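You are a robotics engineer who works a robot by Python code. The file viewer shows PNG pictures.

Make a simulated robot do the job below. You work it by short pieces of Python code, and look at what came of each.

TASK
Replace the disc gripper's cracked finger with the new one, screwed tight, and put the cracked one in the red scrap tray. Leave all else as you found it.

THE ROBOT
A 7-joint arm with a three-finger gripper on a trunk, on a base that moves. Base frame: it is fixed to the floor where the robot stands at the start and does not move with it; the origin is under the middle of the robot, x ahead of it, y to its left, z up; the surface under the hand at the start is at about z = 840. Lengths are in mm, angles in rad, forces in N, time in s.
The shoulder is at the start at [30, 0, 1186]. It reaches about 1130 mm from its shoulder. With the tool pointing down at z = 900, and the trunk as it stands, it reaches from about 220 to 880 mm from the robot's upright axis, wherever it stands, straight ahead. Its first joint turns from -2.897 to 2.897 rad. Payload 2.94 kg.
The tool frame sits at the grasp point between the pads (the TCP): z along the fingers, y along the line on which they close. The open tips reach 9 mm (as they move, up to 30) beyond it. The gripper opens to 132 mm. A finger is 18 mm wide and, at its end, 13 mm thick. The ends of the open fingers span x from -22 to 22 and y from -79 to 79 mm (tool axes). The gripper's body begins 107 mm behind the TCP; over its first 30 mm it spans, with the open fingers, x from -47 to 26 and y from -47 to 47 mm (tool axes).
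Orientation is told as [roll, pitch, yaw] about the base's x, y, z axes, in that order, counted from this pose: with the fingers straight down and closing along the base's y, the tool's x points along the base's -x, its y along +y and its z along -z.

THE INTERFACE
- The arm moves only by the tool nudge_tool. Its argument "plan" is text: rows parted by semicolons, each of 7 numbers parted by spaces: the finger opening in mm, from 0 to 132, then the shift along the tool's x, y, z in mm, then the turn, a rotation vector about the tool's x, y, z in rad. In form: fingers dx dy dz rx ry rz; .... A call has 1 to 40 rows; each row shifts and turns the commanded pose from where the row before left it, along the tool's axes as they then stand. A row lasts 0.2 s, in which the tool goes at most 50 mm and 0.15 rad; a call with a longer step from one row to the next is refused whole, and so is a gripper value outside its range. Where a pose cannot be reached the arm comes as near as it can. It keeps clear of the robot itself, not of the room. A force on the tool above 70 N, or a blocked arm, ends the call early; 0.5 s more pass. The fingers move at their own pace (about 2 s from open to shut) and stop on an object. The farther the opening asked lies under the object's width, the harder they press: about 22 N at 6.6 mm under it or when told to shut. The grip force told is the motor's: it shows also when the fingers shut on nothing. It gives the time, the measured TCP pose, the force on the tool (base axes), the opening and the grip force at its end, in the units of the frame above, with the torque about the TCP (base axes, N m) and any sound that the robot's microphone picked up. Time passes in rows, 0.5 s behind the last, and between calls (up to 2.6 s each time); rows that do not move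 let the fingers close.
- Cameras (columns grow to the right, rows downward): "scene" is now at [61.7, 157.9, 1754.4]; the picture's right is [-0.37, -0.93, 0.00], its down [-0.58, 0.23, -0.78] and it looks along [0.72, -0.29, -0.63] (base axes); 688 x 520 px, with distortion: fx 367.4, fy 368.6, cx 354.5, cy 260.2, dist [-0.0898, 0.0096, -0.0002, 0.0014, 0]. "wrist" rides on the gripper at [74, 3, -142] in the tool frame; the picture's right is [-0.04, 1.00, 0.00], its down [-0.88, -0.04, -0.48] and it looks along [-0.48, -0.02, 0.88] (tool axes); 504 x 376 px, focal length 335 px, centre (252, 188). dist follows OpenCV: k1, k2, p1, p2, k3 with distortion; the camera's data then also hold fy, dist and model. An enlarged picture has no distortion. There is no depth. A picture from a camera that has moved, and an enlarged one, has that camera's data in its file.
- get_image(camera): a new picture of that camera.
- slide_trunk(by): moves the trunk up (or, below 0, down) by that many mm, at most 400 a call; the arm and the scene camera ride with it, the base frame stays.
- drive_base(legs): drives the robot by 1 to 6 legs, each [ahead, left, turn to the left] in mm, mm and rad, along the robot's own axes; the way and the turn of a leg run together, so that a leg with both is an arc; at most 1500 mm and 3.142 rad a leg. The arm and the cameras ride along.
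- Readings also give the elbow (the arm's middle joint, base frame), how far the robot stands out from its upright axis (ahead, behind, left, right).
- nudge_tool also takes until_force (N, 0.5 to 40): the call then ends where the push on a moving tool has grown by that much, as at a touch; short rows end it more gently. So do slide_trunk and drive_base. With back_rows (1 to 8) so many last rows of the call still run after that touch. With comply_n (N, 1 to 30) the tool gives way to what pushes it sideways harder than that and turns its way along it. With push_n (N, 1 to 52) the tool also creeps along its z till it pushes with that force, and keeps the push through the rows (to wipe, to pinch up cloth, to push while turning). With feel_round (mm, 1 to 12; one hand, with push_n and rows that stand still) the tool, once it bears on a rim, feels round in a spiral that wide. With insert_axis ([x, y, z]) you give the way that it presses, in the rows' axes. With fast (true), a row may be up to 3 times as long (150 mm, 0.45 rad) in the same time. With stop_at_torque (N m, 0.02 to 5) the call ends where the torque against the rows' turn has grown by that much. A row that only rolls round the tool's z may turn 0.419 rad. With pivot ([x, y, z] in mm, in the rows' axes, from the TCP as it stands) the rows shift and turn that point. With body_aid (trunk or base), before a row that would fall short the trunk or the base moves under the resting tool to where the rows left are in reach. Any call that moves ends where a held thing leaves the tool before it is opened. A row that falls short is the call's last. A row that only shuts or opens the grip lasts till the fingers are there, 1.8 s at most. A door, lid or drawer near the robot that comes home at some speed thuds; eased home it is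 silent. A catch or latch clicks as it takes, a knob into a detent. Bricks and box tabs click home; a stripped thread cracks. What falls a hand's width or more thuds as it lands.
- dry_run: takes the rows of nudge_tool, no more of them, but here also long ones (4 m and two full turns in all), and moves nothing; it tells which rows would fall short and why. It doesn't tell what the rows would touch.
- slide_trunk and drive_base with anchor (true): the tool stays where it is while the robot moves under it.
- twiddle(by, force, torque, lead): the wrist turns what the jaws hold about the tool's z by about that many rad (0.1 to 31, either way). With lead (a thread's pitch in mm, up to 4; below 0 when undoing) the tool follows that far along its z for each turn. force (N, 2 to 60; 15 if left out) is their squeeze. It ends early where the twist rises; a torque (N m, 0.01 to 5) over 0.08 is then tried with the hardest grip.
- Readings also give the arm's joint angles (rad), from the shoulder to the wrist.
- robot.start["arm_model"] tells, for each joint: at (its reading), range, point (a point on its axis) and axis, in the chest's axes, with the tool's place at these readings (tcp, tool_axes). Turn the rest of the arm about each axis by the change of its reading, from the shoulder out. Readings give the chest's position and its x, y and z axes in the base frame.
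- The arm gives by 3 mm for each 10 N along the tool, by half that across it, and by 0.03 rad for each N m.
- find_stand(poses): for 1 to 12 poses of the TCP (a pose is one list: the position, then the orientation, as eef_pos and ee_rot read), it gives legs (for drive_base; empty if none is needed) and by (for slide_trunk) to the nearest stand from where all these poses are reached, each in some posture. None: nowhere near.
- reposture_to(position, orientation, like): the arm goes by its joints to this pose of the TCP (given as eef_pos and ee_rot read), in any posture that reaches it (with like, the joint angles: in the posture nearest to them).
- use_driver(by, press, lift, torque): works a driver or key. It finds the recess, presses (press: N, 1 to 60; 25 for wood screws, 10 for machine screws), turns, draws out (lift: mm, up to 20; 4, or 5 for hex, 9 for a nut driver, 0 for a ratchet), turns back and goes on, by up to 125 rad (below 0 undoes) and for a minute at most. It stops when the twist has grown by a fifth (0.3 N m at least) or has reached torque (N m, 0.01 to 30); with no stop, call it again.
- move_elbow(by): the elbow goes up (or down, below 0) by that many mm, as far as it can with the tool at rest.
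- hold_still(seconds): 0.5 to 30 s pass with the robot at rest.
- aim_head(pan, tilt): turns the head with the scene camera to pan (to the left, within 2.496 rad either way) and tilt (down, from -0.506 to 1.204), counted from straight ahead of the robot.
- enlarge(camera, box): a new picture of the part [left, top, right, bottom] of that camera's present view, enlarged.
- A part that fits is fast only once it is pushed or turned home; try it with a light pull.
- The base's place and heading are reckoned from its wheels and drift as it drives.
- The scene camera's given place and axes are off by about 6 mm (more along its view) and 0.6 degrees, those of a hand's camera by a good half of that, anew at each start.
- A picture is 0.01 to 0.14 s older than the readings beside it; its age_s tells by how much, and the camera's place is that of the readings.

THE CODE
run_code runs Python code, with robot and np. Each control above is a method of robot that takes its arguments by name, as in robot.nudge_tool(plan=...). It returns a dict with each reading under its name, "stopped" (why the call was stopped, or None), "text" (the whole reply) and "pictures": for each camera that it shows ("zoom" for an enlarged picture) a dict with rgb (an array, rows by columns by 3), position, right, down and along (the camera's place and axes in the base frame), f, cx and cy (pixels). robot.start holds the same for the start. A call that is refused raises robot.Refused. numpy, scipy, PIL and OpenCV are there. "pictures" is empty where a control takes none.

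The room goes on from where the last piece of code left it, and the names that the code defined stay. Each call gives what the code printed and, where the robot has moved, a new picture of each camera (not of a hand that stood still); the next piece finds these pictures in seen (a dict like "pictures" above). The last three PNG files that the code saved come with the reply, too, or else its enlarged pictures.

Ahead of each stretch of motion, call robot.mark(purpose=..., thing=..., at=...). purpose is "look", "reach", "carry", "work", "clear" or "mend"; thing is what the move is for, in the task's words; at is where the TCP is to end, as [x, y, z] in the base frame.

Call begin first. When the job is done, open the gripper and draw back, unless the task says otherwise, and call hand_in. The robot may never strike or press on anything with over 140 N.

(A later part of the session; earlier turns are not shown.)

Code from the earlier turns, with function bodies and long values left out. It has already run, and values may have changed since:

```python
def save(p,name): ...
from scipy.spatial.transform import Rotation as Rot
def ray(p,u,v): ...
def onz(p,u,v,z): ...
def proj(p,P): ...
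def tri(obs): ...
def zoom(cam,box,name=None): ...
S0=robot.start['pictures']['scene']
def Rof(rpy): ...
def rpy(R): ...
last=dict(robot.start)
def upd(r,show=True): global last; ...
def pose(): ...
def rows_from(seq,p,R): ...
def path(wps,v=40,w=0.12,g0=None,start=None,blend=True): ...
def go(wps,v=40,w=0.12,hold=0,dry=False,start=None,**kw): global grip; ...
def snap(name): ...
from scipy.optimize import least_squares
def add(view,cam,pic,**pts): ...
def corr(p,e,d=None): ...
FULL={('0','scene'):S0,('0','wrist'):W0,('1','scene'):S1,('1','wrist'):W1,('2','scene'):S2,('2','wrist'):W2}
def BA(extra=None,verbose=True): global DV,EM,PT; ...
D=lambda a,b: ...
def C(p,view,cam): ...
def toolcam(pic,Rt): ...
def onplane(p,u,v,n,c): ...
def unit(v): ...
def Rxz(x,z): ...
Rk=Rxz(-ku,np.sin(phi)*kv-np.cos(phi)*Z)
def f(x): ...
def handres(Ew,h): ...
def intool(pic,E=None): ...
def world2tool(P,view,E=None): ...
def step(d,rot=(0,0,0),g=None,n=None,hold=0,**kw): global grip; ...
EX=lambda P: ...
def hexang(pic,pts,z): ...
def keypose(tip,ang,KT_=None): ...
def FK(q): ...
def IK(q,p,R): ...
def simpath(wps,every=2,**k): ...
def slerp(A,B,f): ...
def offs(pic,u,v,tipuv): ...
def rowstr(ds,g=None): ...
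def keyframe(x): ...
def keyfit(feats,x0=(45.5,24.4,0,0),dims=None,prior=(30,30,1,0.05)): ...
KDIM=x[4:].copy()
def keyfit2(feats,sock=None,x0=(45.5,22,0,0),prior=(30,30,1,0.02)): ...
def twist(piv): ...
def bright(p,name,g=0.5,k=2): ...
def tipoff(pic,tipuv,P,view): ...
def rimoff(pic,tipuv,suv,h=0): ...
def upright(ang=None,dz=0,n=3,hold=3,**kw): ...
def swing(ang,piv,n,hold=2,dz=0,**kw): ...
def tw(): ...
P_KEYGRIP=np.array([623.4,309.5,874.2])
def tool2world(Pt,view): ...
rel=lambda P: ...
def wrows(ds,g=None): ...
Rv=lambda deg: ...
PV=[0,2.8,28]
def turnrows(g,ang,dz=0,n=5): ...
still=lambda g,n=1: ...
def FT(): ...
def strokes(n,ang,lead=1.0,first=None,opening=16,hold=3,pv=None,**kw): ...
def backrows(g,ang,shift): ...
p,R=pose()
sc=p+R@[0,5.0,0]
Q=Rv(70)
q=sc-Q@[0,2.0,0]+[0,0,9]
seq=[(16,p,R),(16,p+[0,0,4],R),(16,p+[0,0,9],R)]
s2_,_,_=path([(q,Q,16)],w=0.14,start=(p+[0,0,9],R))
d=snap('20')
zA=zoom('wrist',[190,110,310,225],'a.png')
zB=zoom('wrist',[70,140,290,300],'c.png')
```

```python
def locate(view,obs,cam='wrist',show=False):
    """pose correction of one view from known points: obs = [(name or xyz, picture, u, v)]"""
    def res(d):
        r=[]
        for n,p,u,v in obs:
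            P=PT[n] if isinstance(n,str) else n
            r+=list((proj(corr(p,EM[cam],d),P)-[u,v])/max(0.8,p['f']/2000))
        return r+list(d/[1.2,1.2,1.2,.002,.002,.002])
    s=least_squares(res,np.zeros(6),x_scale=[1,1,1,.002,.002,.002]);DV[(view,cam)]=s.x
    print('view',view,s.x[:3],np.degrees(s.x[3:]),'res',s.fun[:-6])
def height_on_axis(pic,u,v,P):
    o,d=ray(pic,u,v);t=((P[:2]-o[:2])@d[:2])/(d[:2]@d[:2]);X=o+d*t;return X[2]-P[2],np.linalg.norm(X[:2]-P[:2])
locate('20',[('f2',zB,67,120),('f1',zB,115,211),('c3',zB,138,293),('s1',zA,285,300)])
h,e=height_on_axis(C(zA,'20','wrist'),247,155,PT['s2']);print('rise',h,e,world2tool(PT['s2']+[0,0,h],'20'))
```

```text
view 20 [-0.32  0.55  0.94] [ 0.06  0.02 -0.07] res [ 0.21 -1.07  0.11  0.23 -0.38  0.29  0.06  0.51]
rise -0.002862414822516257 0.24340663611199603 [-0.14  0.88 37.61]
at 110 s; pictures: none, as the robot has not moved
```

```python
robot.mark(purpose='work',thing='outer screw of the cracked finger',at=[650,-21,938])
PV=[0,2.0,28]
GL=4.2
r=upd(robot.nudge_tool(plan=';'.join(['16 0 -0.5 4 0 0 0','16 0 -0.5 5 0 0 0','16 0 0 2 0 0 0']+still(16)+still(GL)+turnrows(GL,-1.58,-0.25)+still(GL,3)),pivot=PV));FT();grip=GL
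zA=zoom('wrist',[200,115,290,183],'a.png')
zS=zoom('scene',[310,335,360,375],'b.png')
```

```text
t 113.0 pos [649.3, -20.0, 938.7] rot [-0.004, -0.003, 2.805] F [-1.8, 0.4, 2.5] M [-0.06, 0.04, 0.04] w 5.6 gf 3.8 stop None
   F tool [-0.78  0.91 -2.1 ] yaw 160.7 Mz 0.04
at 113 s; pictures: scene, wrist, a.png, b.png
```

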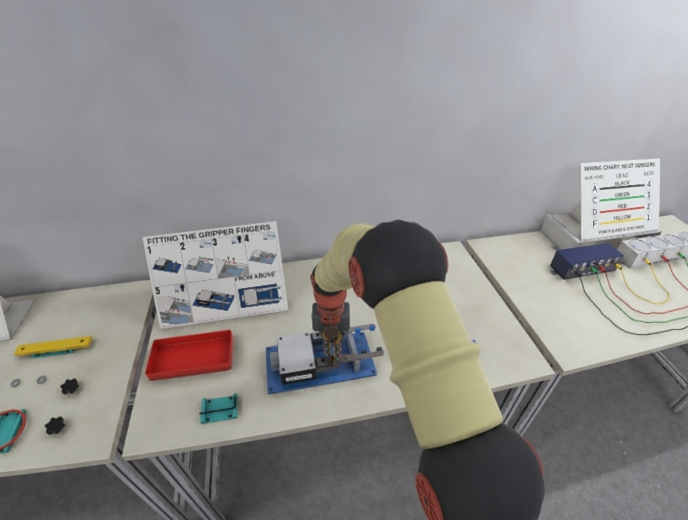

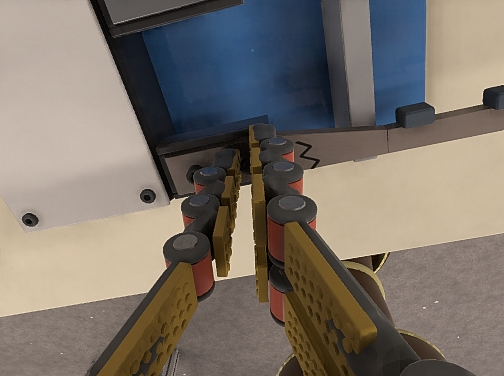

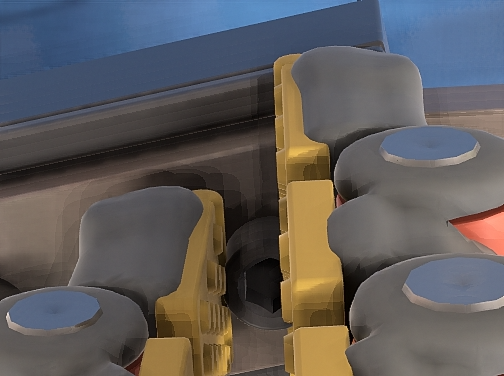

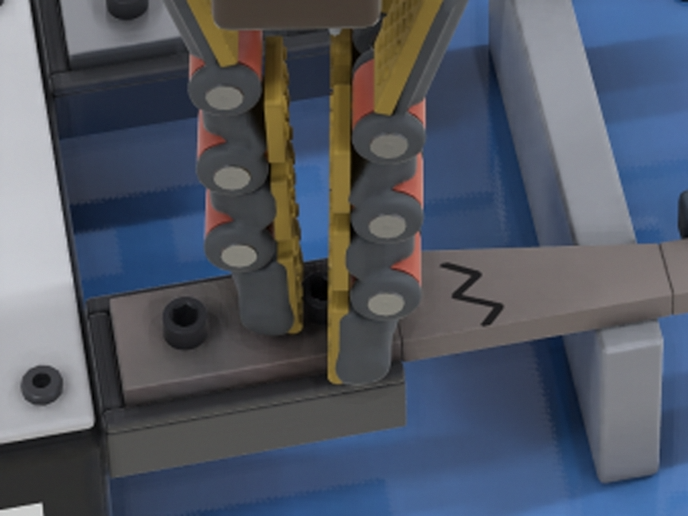

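```python
PV=[0,2.2,28];GL=3.8
def strokes(n,ang,lead=1.0,first=None,opening=15,hold=3,pull=0,**kw):
    rows=[]
    for i in range(n):
        back=turnrows(opening,-ang)
        if i==0 and first is not None: back=first
        rows+=still(opening)+back+still(GL)+turnrows(GL,ang,lead*ang/2/np.pi-(pull if i==n-1 else 0))
    r=upd(robot.nudge_tool(plan=';'.join(rows+still(GL,hold)),pivot=PV,**kw));FT()
    if r['stopped']: raise RuntimeError(r['stopped'])
    return r
r=strokes(3,-1.6)
r=strokes(3,-1.6)
zA=zoom('wrist',[200,115,290,183],'a.png')
zS=zoom('scene',[310,335,360,375],'b.png')
```

```text
t 125.4 pos [649.3, -19.7, 939.2] rot [0.002, 0.002, 2.805] F [-1.8, 0.6, 3.0] M [-0.02, 0.02, -0.02] w 5.3 gf 18.1 stop None
   F tool [-0.73  0.25 -2.35] yaw 160.7 Mz -0.02
t 137.2 pos [649.3, -18.5, 939.1] rot [0.003, -0.003, 2.817] F [-2.3, 0.8, 0.3] M [-0.03, 0.07, -0.01] w 5.5 gf 15.4 stop None
   F tool [-2.75  0.24  0.14] yaw 161.4 Mz -0.01
at 137 s; pictures: scene, wrist, a.png, b.png
```

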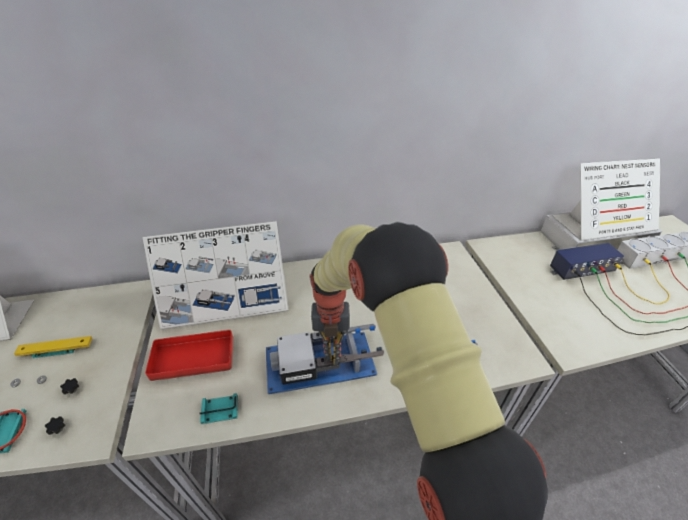

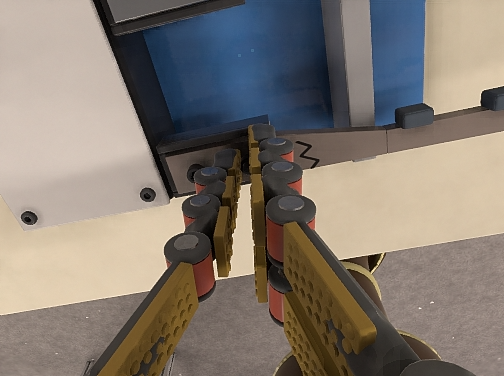

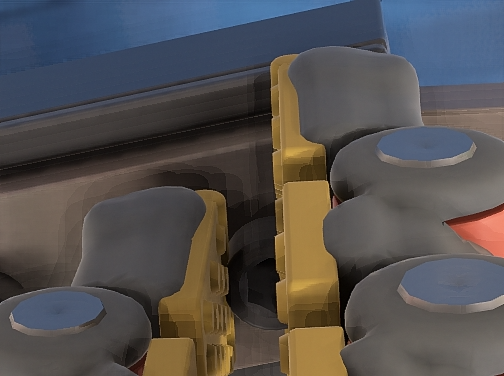

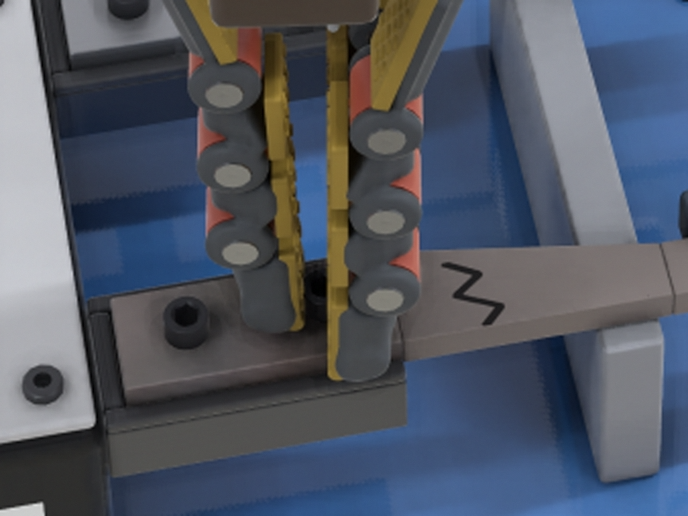

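```python
GL=4.2;grip=GL
r=strokes(3,-1.6,pull=1.5)
zA=zoom('wrist',[200,115,290,183],'a.png')
zS=zoom('scene',[310,335,360,375],'b.png')
```

```text
t 149.0 pos [648.7, -18.4, 940.1] rot [0.0, -0.003, 2.81] F [-2.8, 0.8, -2.4] M [0.02, 0.08, 0.02] w 6.1 gf 3.9 stop None
   F tool [-1.89  0.5   3.05] yaw 161.0 Mz 0.02
at 149 s; pictures: scene, wrist, a.png, b.png
```

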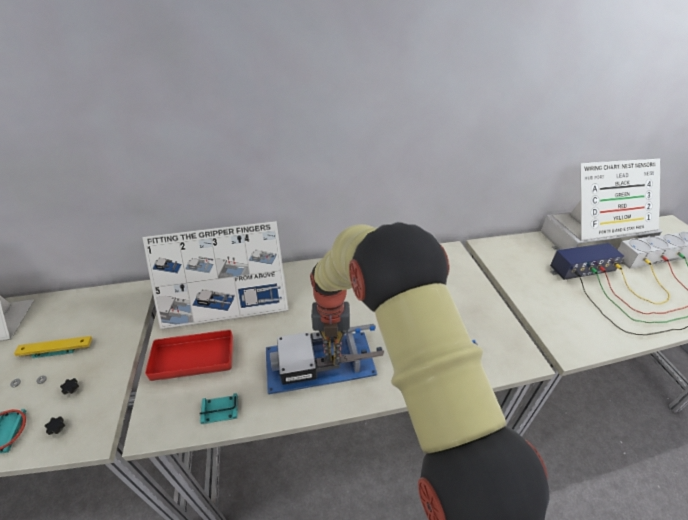

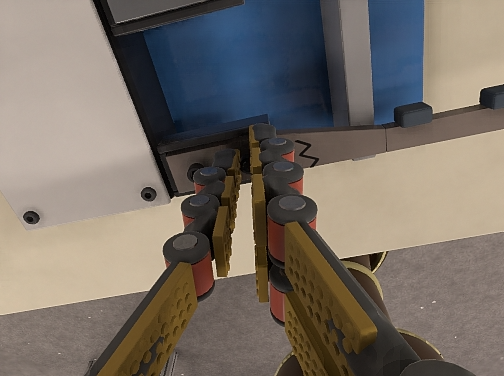

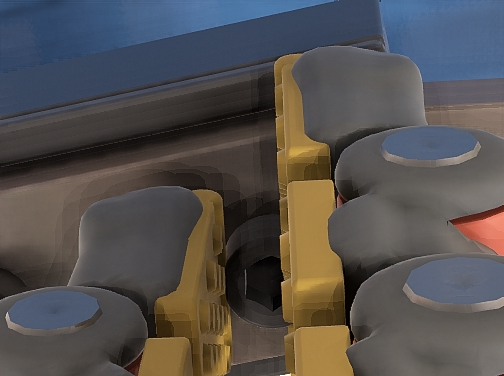

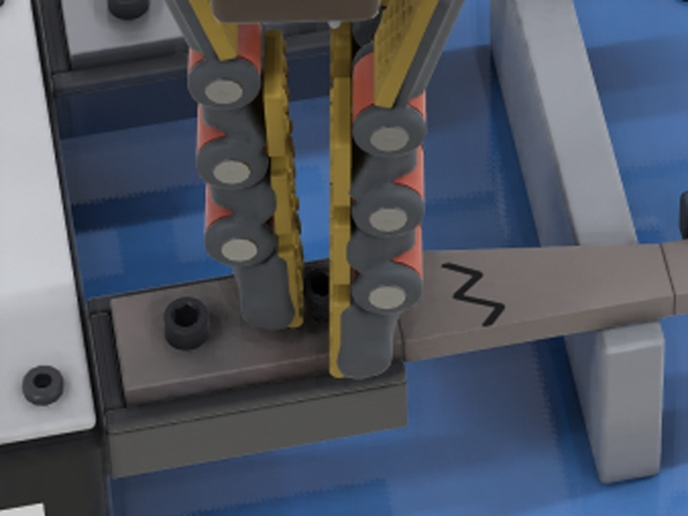

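```python
nst=14
def unscrew(ang,maxsets,down=1.5):
    global nst
    for k in range(maxsets):
        p,R=pose();F=R.T@np.array(last['mean force']);sh=np.clip(F[:2]*0.2,-1,1)
        r=strokes(3,ang,pull=1.5,first=backrows(15,-ang,[sh[0],sh[1],down if k==0 else 1.5]));nst+=3
        if -r['mean force'][2]<1.3: print('free? strokes',nst);return True
    return False
unscrew(-1.6,4,down=2.2)
zA=zoom('wrist',[200,115,290,183],'a.png')
zS=zoom('scene',[310,335,360,375],'b.png')
```

```text
t 161.4 pos [648.5, -18.4, 940.5] rot [-0.004, 0.001, 2.814] F [1.3, -3.0, -5.9] M [-0.06, -0.02, 0.01] w 6.1 gf 16.0 stop None
   F tool [0.37 2.5  5.39] yaw 161.2 Mz 0.01
t 173.7 pos [649.7, -19.5, 940.9] rot [-0.001, -0.003, 2.811] F [-0.3, 2.5, -3.8] M [0.12, 0.0, 0.0] w 5.2 gf 15.4 stop None
   F tool [-1.2  -2.31  3.04] yaw 161.1 Mz 0.0
t 185.9 pos [649.7, -19.4, 941.4] rot [0.0, 0.003, 2.81] F [-0.1, -0.6, -6.5] M [-0.01, -0.03, 0.0] w 5.2 gf 18.4 stop None
   F tool [-0.28  0.33  5.51] yaw 161.0 Mz 0.0
t 198.3 pos [649.2, -18.8, 944.4] rot [-0.006, 0.001, 2.811] F [0.0, -0.9, 0.5] M [-0.13, -0.18, 0.02] w 5.6 gf 7.0 stop None
   F tool [-0.13 -0.08  1.65] yaw 161.1 Mz 0.02
at 198 s; pictures: scene, wrist, a.png, b.png
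```

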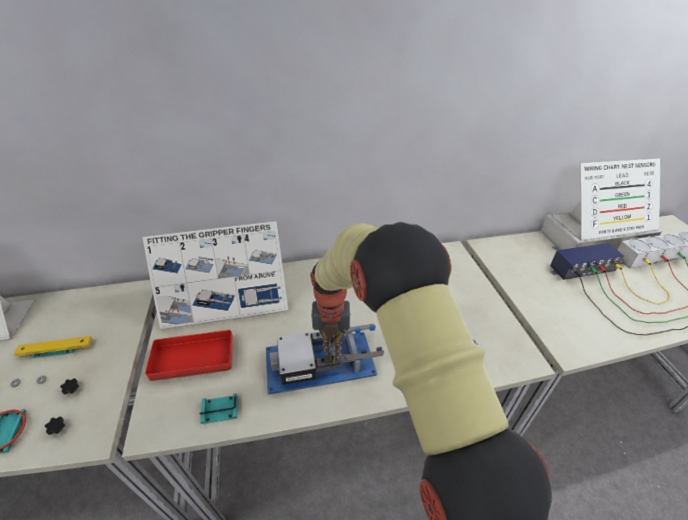

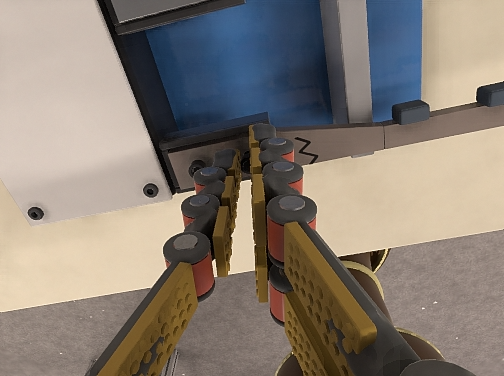

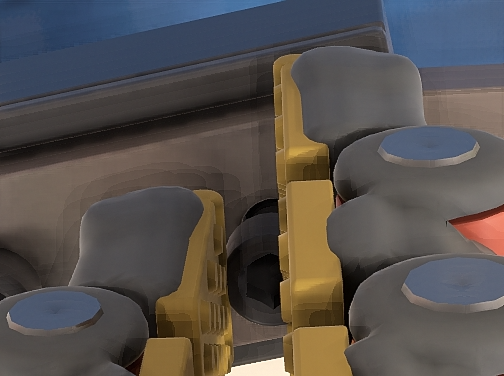

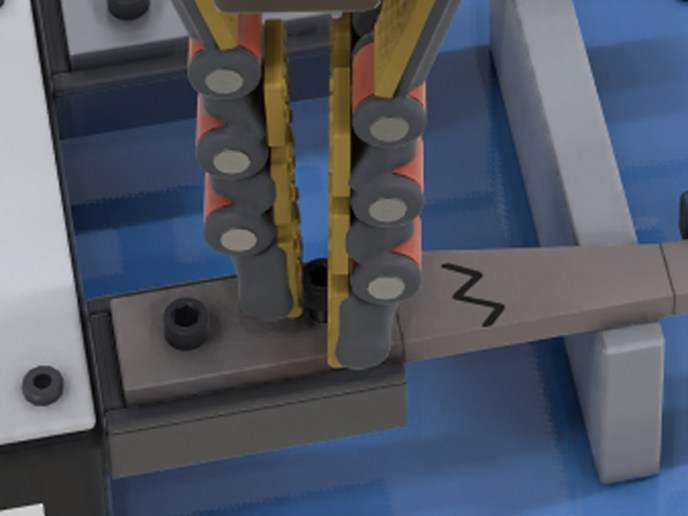

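```python
r=upd(robot.nudge_tool(plan=rowstr([[0,0,-1.0]]*3+[[0,0,0]]*3,GL),until_force=4.0));FT()
zA=zoom('wrist',[200,115,290,183],'a.png')
zS=zoom('scene',[315,338,350,365],'b.png')
```

```text
t 199.6 pos [649.8, -19.8, 945.8] rot [-0.006, 0.0, 2.809] F [0.8, 0.7, 0.6] M [0.0, 0.0, 0.0] w 5.6 gf 6.9 stop None
   F tool [-0.15 -0.15  0.43] yaw 160.9 Mz 0.0
at 200 s; pictures: scene, wrist, a.png, b.png
```

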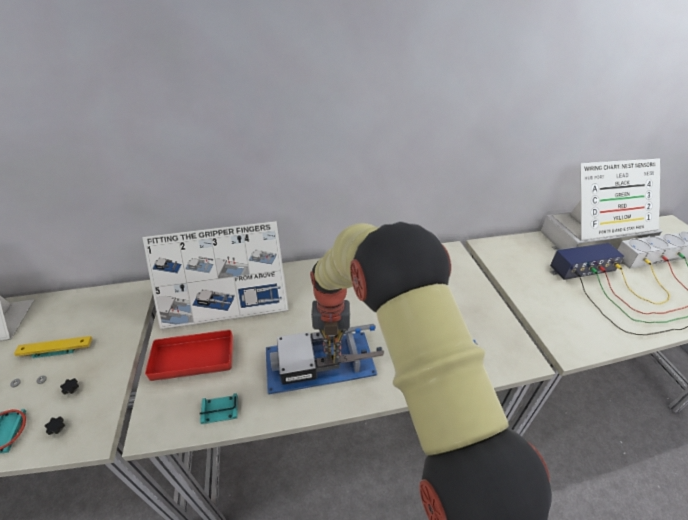

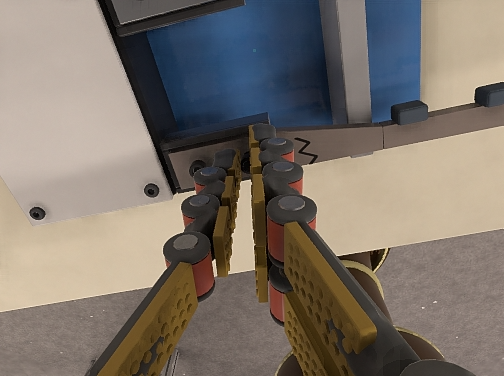

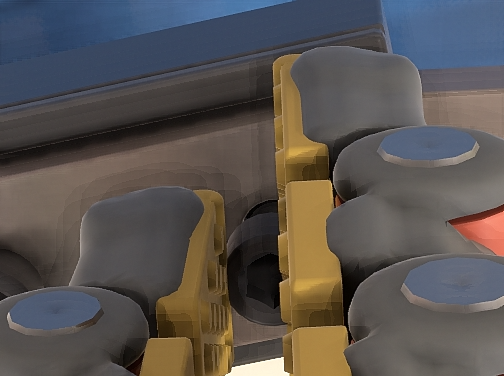

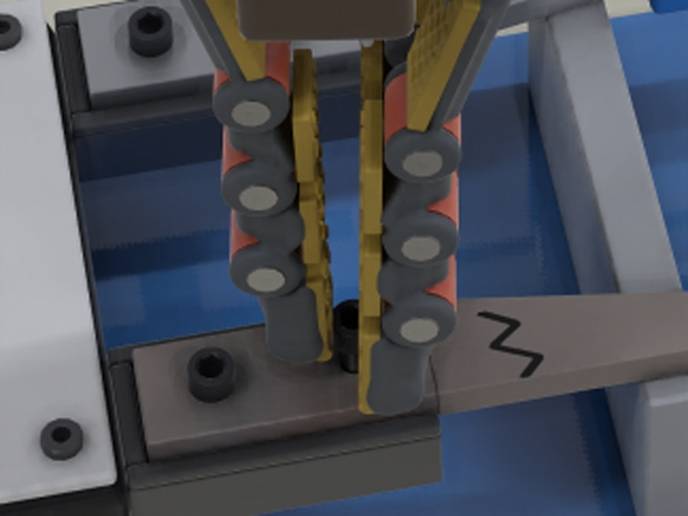

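```python
robot.mark(purpose='carry',thing='outer screw',at=[833,-334,890])
r=step([0,0,-32],n=5)
zA=zoom('wrist',[200,115,290,183]);bright(zA,'a.png',k=1)
zS=zoom('scene',[312,325,360,365],'b.png')
d=snap('21');FULL[('21','wrist')]=d['wrist']
print(PT['h1'],PT['h2'],PT['n1'],PT['n2'])
print(robot.find_stand(poses=[[*PT['h1'][:2],885,0,0,1.4],[*PT['h2'][:2],885,0,0,1.4],[865,370,880,0,0,1.4],[595,-350,880,0,0,1.4],[623,309,874,-0.52,0,1.42]])['text'])
```

```text
t 201.0 pos [648.6, -19.9, 978.7] rot [-0.006, 0.001, 2.809] F [-1.1, -0.8, 0.6] M [0.0, -0.01, 0.04] w 5.6 gf 7.1 stop None
21 cam in tool [  76.04    2.34 -141.44]
[ 830.37 -332.41  855.84] [ 824.02 -372.04  855.84] [ 596.8  -287.68  861.25] [ 594.07 -317.35  861.03]
legs: [[225.0, 0.0, 0.0]]
by: 0.0
at 201 s; pictures: scene, wrist, a.png, b.png
```

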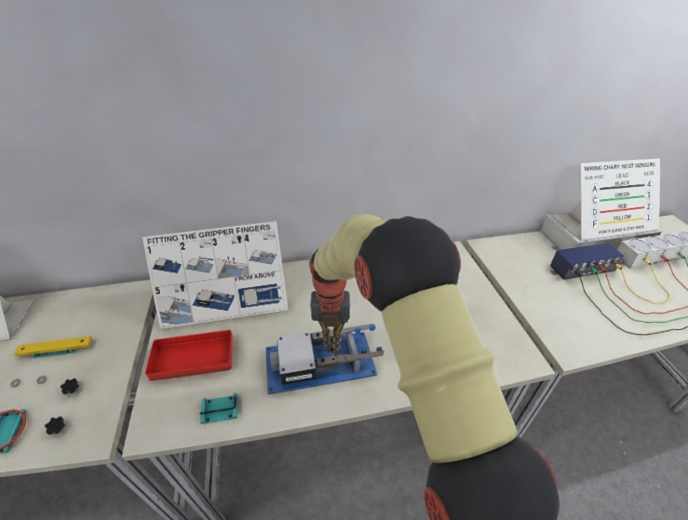

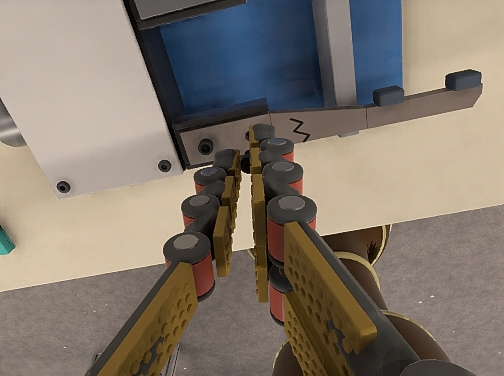

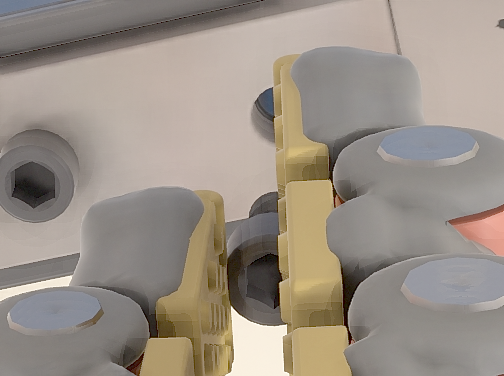

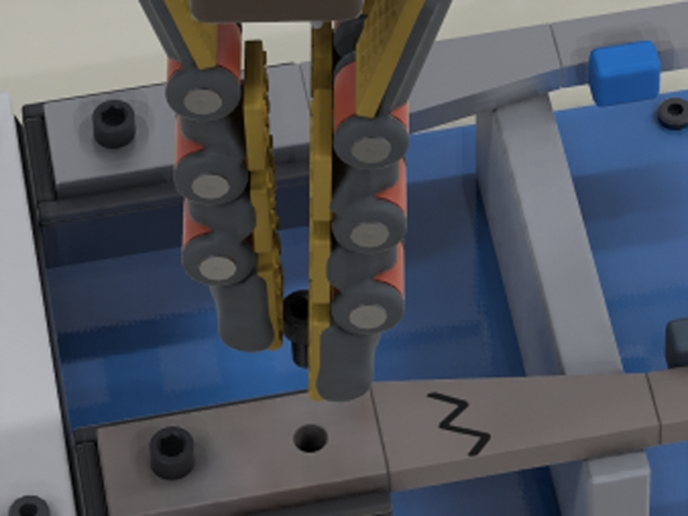

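```python
c,KX,KD,KN=keyframe([45.5,24.4,0,0]);KT=c+KD*KDIM[1]
sh=np.array([130.,0,0])
q=np.array([-0.4,0.8,0.33,1.35,-0.83,1.45,-2.1])
for a in (150,170,200,230,245):
    x,Q=keypose(PT['s1']-sh,a);q,e=IK(q,x,Q);print(a,q,round(e,4))
print(IK([-0.6,0.33,0.9,1.34,-1.1,0.4,0.2],P_KEYGRIP-sh,Rk))
for P in (PT['h2']+[0,0,30],[865,370,880],[595,-350,880],[650,-20,938]): print(IK([0,0.5,0.4,1.5,0,0.7,-1.3],np.array(P)-sh,Rv(81)))
print(last['stands out'])
a=C(S0,'0','scene');print('table edge',[onz(a,u,v,841) for u,v in [(124,458),(280,435),(430,406)]])
```

```text
150 [-0.41  0.73  0.37  1.45 -0.54  1.54 -1.91] 0.0
170 [-0.5   0.6   0.45  1.64 -0.77  1.36 -1.93] 0.0
200 [-0.57  0.38  0.59  1.93 -1.23  1.12 -1.83] 0.0
230 [-0.47  0.17  0.78  2.15 -1.94  1.03 -1.62] 0.0
245 [-0.3   0.07  0.87  2.22 -2.41  1.06 -1.56] 0.0
(array([-0.79,  0.06,  1.13,  1.46, -1.24,  0.44,  0.5 ]), np.float64(1.1198802857144746e-06))
(array([ 0.51,  0.93,  0.25,  1.03,  0.  ,  0.93, -1.93]), np.float64(7.981349890729733e-05))
(array([-0.49,  1.06,  0.18,  0.87, -0.  ,  1.02, -0.93]), np.float64(1.1958974772529364e-06))
(array([ 0.68,  0.46,  0.5 ,  1.63,  0.  ,  0.54, -2.09]), np.float64(6.764238076950858e-07))
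(array([ 0.04,  0.24,  0.51,  1.84, -0.  ,  0.55, -1.45]), np.float64(1.9226250033367534e-05))
[741.0, 270.0, 275.0, 270.0]
table edge [array([587.83, 548.02, 841.  ]), array([522.11, 167.69, 841.  ]), array([ 458.06, -228.03,  841.  ])]
at 201 s; pictures: none, as the robot has not moved
```

```python
r=upd(robot.drive_base(legs=[[130,0,0]]));print(r['robot x, y, heading'])
assert not r['stopped']
p,R=pose()
Q=Rv(81)
ST=np.array([0,2.4,43.5])   # the screw's tip in the tool frame
q=PT['h1']+[0,0,14]-Q@ST
wps=[(q+[-10,50,45],slerp(R,Q,0.85),GL),(q+[0,0,12],Q,GL),(q,Q,GL)]
r=go(wps,v=35)
d=snap('22');FULL[('22','wrist')]=d['wrist']
zA=zoom('wrist',[200,100,300,175]);bright(zA,'a.png',g=0.7,k=1)
```

```text
t 202.9 pos [777.1, -18.0, 979.4] rot [-0.007, 0.003, 2.809] F [0.1, -0.4, -0.8] M [-0.01, 0.02, -0.04] w 5.6 gf 7.1 stop None
[131.4, -2.0, 0.003]
t 206.7 pos [834.3, -334.9, 912.3] rot [0.001, 0.003, 1.415] F [0.1, 0.6, -0.9] M [-0.02, 0.01, -0.01] w 5.6 gf 6.9 stop None
22 cam in tool [  73.47    1.83 -142.58]
at 207 s; pictures: scene, wrist, a.png
```

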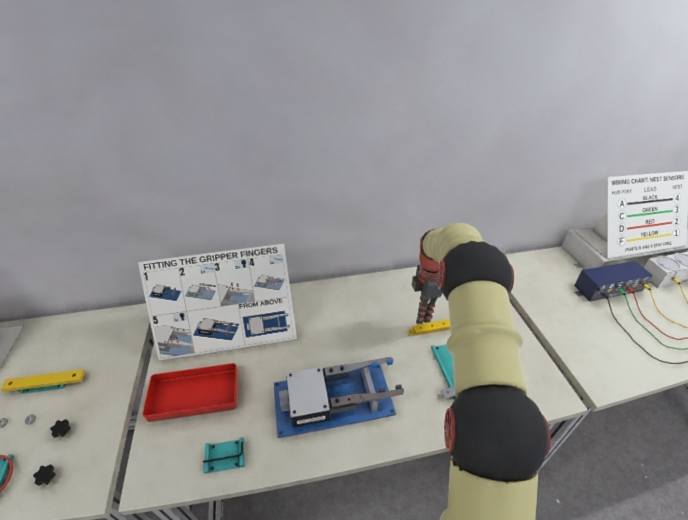

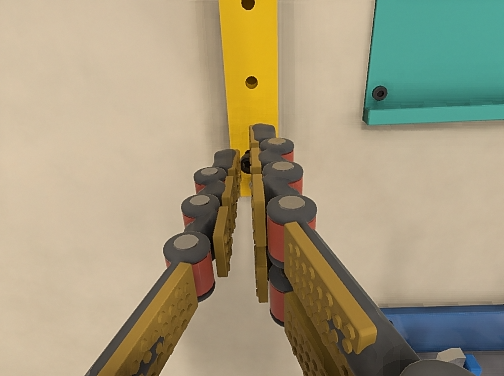

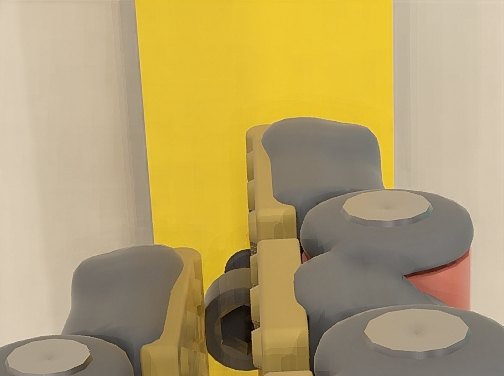

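```python
zB=zoom('wrist',[200,0,400,150],'b.png')
zC=zoom('wrist',[230,140,270,180]);bright(zC,'a.png',g=0.5,k=2)
zS=zoom('scene',[400,295,460,345],'c.png')
```

```text
at 207 s; pictures: b.png, a.png, c.png
```

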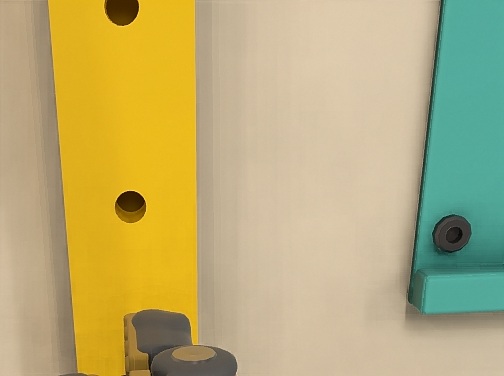

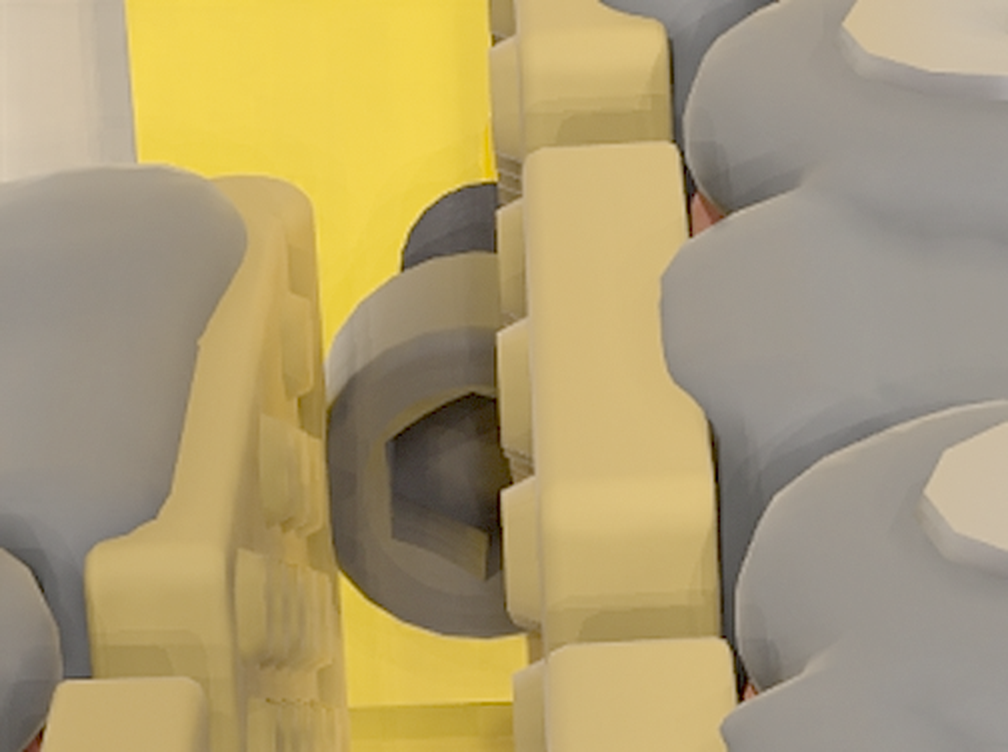

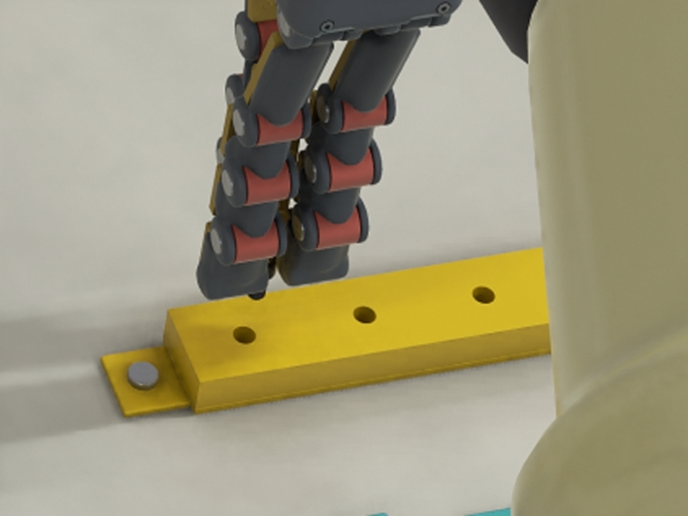

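```python
def locate(view,obs,cam='wrist',prior=(1.2,.002)):
    def res(d):
        r=[]
        for n,p,u,v in obs:
            P=PT[n] if isinstance(n,str) else n
            r+=list((proj(corr(p,EM[cam],d),P)-[u,v])/max(0.6,p['f']/2000))
        return r+list(d/np.repeat(prior,3))
    s=least_squares(res,np.zeros(6),x_scale=[1,1,1,.002,.002,.002]);DV[(view,cam)]=s.x
    print('view',view,s.x[:3],np.degrees(s.x[3:]),'res',s.fun[:-6])
locate('22',[('h2',zB,130.5,207),('h3',zB,121.5,8),('rk1',zB,453,234)],prior=(3,.004))
ht=world2tool(PT['h1'],'22');print('hole in tool',ht)
t=intool(zC)
top=onplane(t,479.5/2,486/2,[1,0,0],0);print('head top',top)
for L in (12,14): print('tip',L,onplane(t,498/2,272/2,[0,0,1],top[2]+6+L))
```

```text
view 22 [-1.3  -1.73  1.23] [-0.02 -0.04 -0.26] res [ 0.33  0.4   0.08 -0.66 -0.44  0.33]
hole in tool [-3.84  4.23 60.94]
head top [ 0.    1.48 25.74]
tip 12 [-0.94  1.67 43.74]
tip 14 [-1.76  1.59 45.74]
at 207 s; pictures: none, as the robot has not moved
```

```python
r=step([-2.5,2.2,14.5],n=4)
d=snap('23');FULL[('23','wrist')]=d['wrist']
zB=zoom('wrist',[200,0,420,165],'b.png')
zC=zoom('wrist',[230,135,270,175]);bright(zC,'a.png',g=0.5,k=2)
zS=zoom('scene',[408,313,444,340],'c.png')
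```

```text
t 207.9 pos [832.7, -330.7, 898.7] rot [0.001, 0.003, 1.415] F [-0.6, -0.4, -0.4] M [0.02, -0.03, 0.0] w 5.6 gf 7.2 stop None
23 cam in tool [  74.51    3.89 -141.87]
at 208 s; pictures: scene, wrist, b.png, a.png, c.png
```

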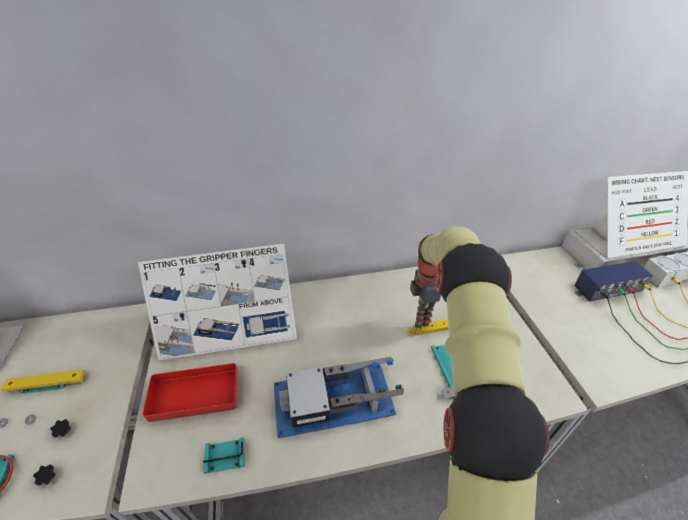

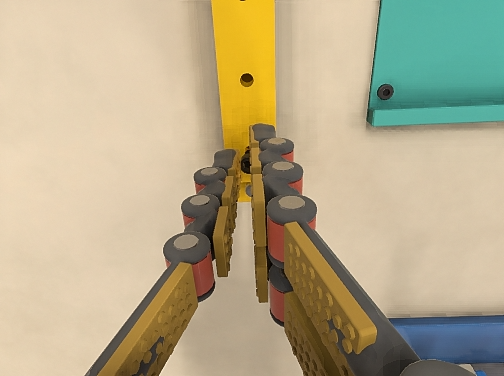

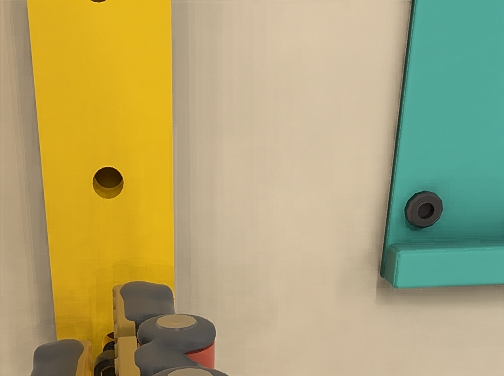

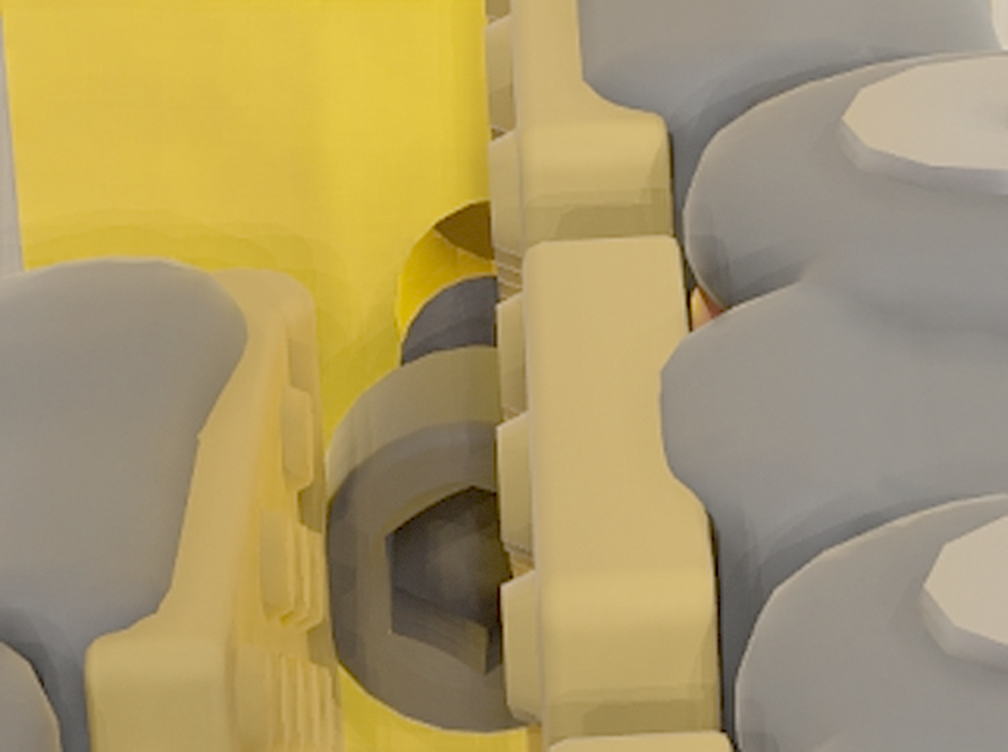

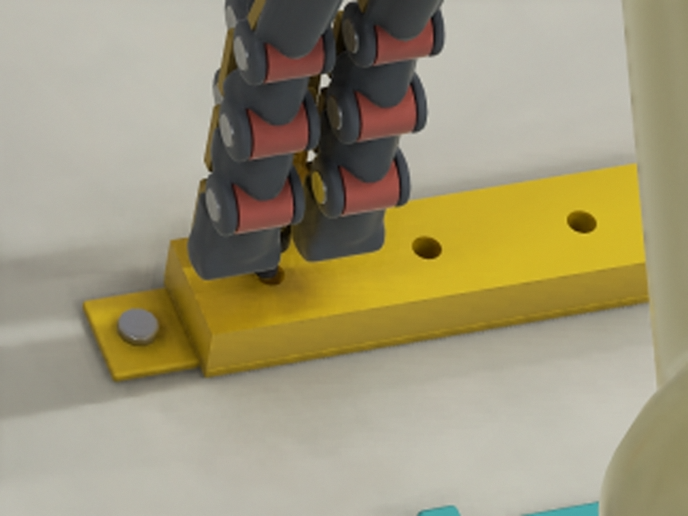

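```python
r=upd(robot.nudge_tool(plan=rowstr([[0.7,0.2,0.5]]+[[0,0,1.0]]*5+[[0,0,2.0]]*5),until_force=2.5));print(r['text'].split('\n')[-1])
zC=zoom('wrist',[230,135,270,175]);bright(zC,'a.png',g=0.5,k=1)
zS=zoom('scene',[408,313,444,340],'c.png')
```

```text
t 210.7 pos [833.8, -332.0, 885.8] rot [0.005, 0.004, 1.416] F [-1.6, -0.9, -0.8] M [-0.02, 0.06, 0.0] w 5.6 gf 6.9 stop stopped in row 11: the force on the tool changed by as much as was asked; the commanded pose now lies on the row's line, as far along as the tool got
stopped in row 11: the force on the tool changed by as much as was asked; the commanded pose now lies on the row's line, as far along as the tool got
at 211 s; pictures: scene, wrist, a.png, c.png
```

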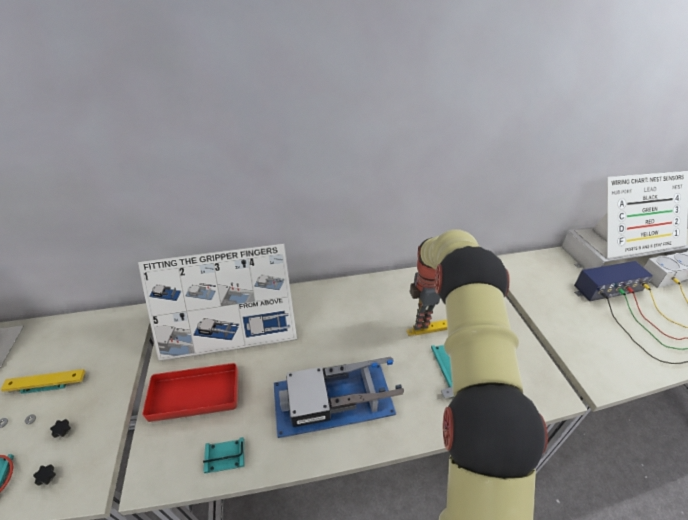

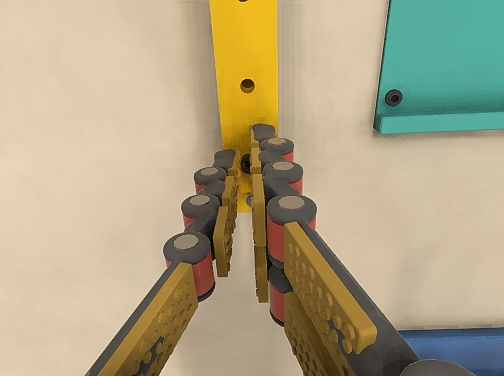

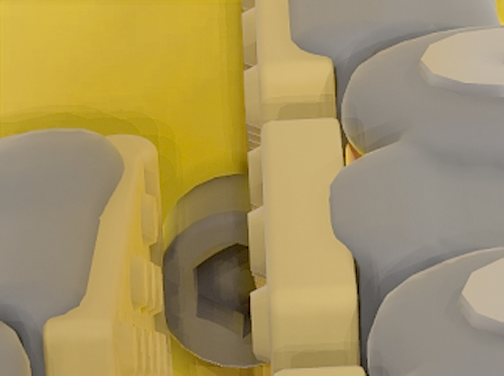

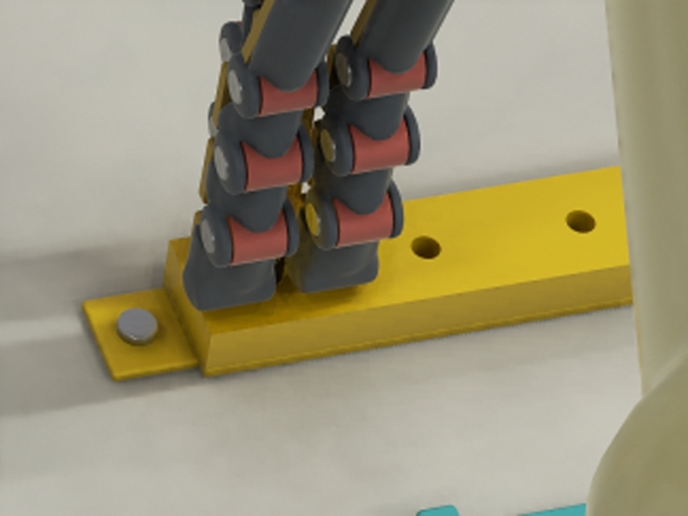

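```python
P_H1=pose()[0].copy()
p,R=pose()
robot.mark(purpose='clear',thing='outer screw',at=(p+[0,0,25]).tolist())
r=upd(robot.nudge_tool(plan='16 0 0 0 0 0 0; 16 0 0 -4 0 0 0; 16 0 0 -10 0 0 0; 16 0 0 -14 0 0 0'));grip=16
zH=zoom('wrist',[200,60,320,190],'a.png')
p,R=pose()
Q=Rv(72);tgt=np.array([654.0,9.6,951.])-Q@[0,2,0]+[1.3,1.7,0]
robot.mark(purpose='reach',thing='inner screw of the cracked finger',at=(tgt-[0,0,13]).tolist())
r=go([(p+[-20,40,45],slerp(R,Q,0.2),16),(tgt+[12,-25,25],Q,16),(tgt+[0,0,8],Q,16),(tgt,Q,16)])
d=snap('24');FULL[('24','wrist')]=d['wrist']
zA=zoom('wrist',[190,70,310,190],'b.png')
zB=zoom('wrist',[60,90,300,270],'c.png')
```

```text
t 212.7 pos [832.6, -330.8, 913.8] rot [0.005, 0.003, 1.416] F [0.2, -0.4, -0.7] M [-0.02, -0.01, -0.03] w 16.0 gf 0.0 stop None
t 216.4 pos [659.8, 7.4, 951.4] rot [-0.003, -0.002, 1.256] F [-0.2, 0.4, 0.5] M [0.02, -0.03, 0.04] w 16.0 gf 0.0 stop None
24 cam in tool [  71.57    4.15 -141.76]
at 216 s; pictures: scene, wrist, a.png, b.png, c.png
```

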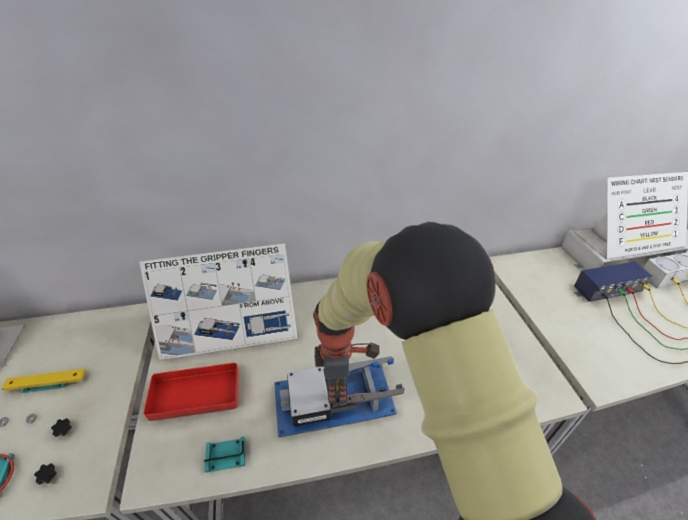

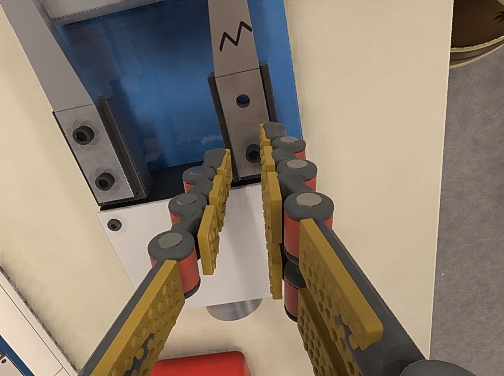

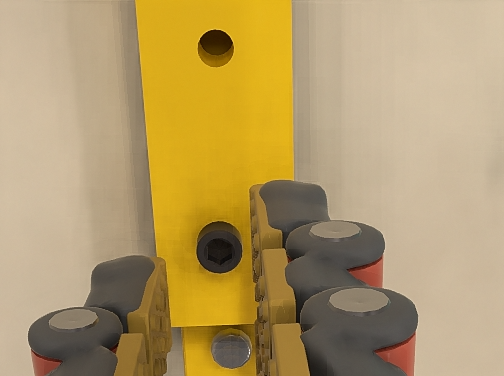

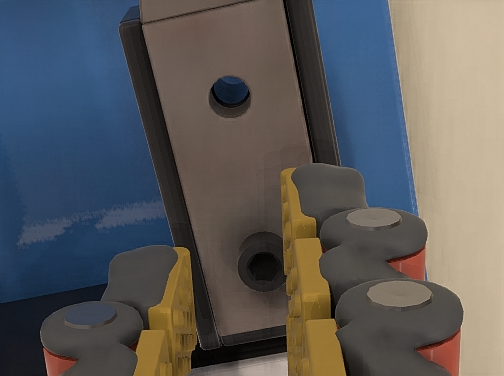

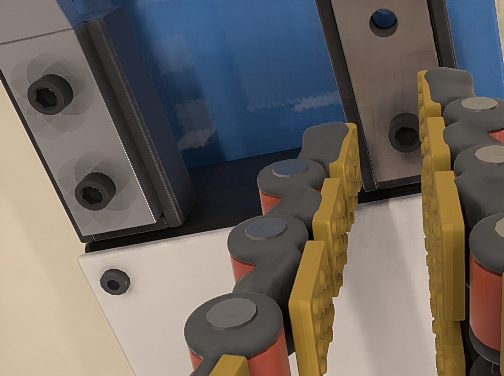

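```python
locate('24',[('f2',zB,45,97),('f1',zB,91,195),('c3',zB,113,283),('s1',zA,263,267)],prior=(3,.004))
st=world2tool(PT['s1'],'24');print(st)
print('hole2',onz(C(zA,'24','wrist'),230,96.5,908.55))
```

```text
view 24 [-0.95 -1.57 -0.31] [ 0.04  0.01 -0.09] res [-0.02 -0.47  0.4   0.03 -0.19  0.36 -0.12  0.07]
[ 0.44  3.97 39.07]
hole2 [649.1  -19.88 908.55]
at 216 s; pictures: none, as the robot has not moved
```

```python
robot.mark(purpose='work',thing='inner screw of the cracked finger',at=(pose()[0]+[-2,0,-12.6]).tolist())
r=upd(robot.nudge_tool(plan=rowstr([[0.3,1.5,4],[0,0.5,5],[0,0,2.4],[0,0,1.2]],16),until_force=4))
assert not r['stopped']
r=upd(robot.nudge_tool(plan=';'.join(still(GL)+turnrows(GL,-1.5,-0.24)+still(GL,3)),pivot=PV));FT();grip=GL
zA=zoom('wrist',[200,115,290,183],'a.png')
zS=zoom('scene',[305,375,375,425],'b.png')
```

```text
t 217.6 pos [655.7, 8.3, 937.9] rot [-0.003, -0.001, 1.256] F [0.0, 0.6, 0.3] M [0.0, 0.01, -0.01] w 16.0 gf 0.0 stop None
t 219.9 pos [655.2, 11.2, 938.5] rot [0.003, 0.003, 2.756] F [0.6, -3.7, 2.4] M [-0.04, -0.07, -0.01] w 5.0 gf 15.6 stop None
   F tool [ 2.45  2.89 -0.78] yaw 157.9 Mz -0.01
at 220 s; pictures: scene, wrist, a.png, b.png
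```

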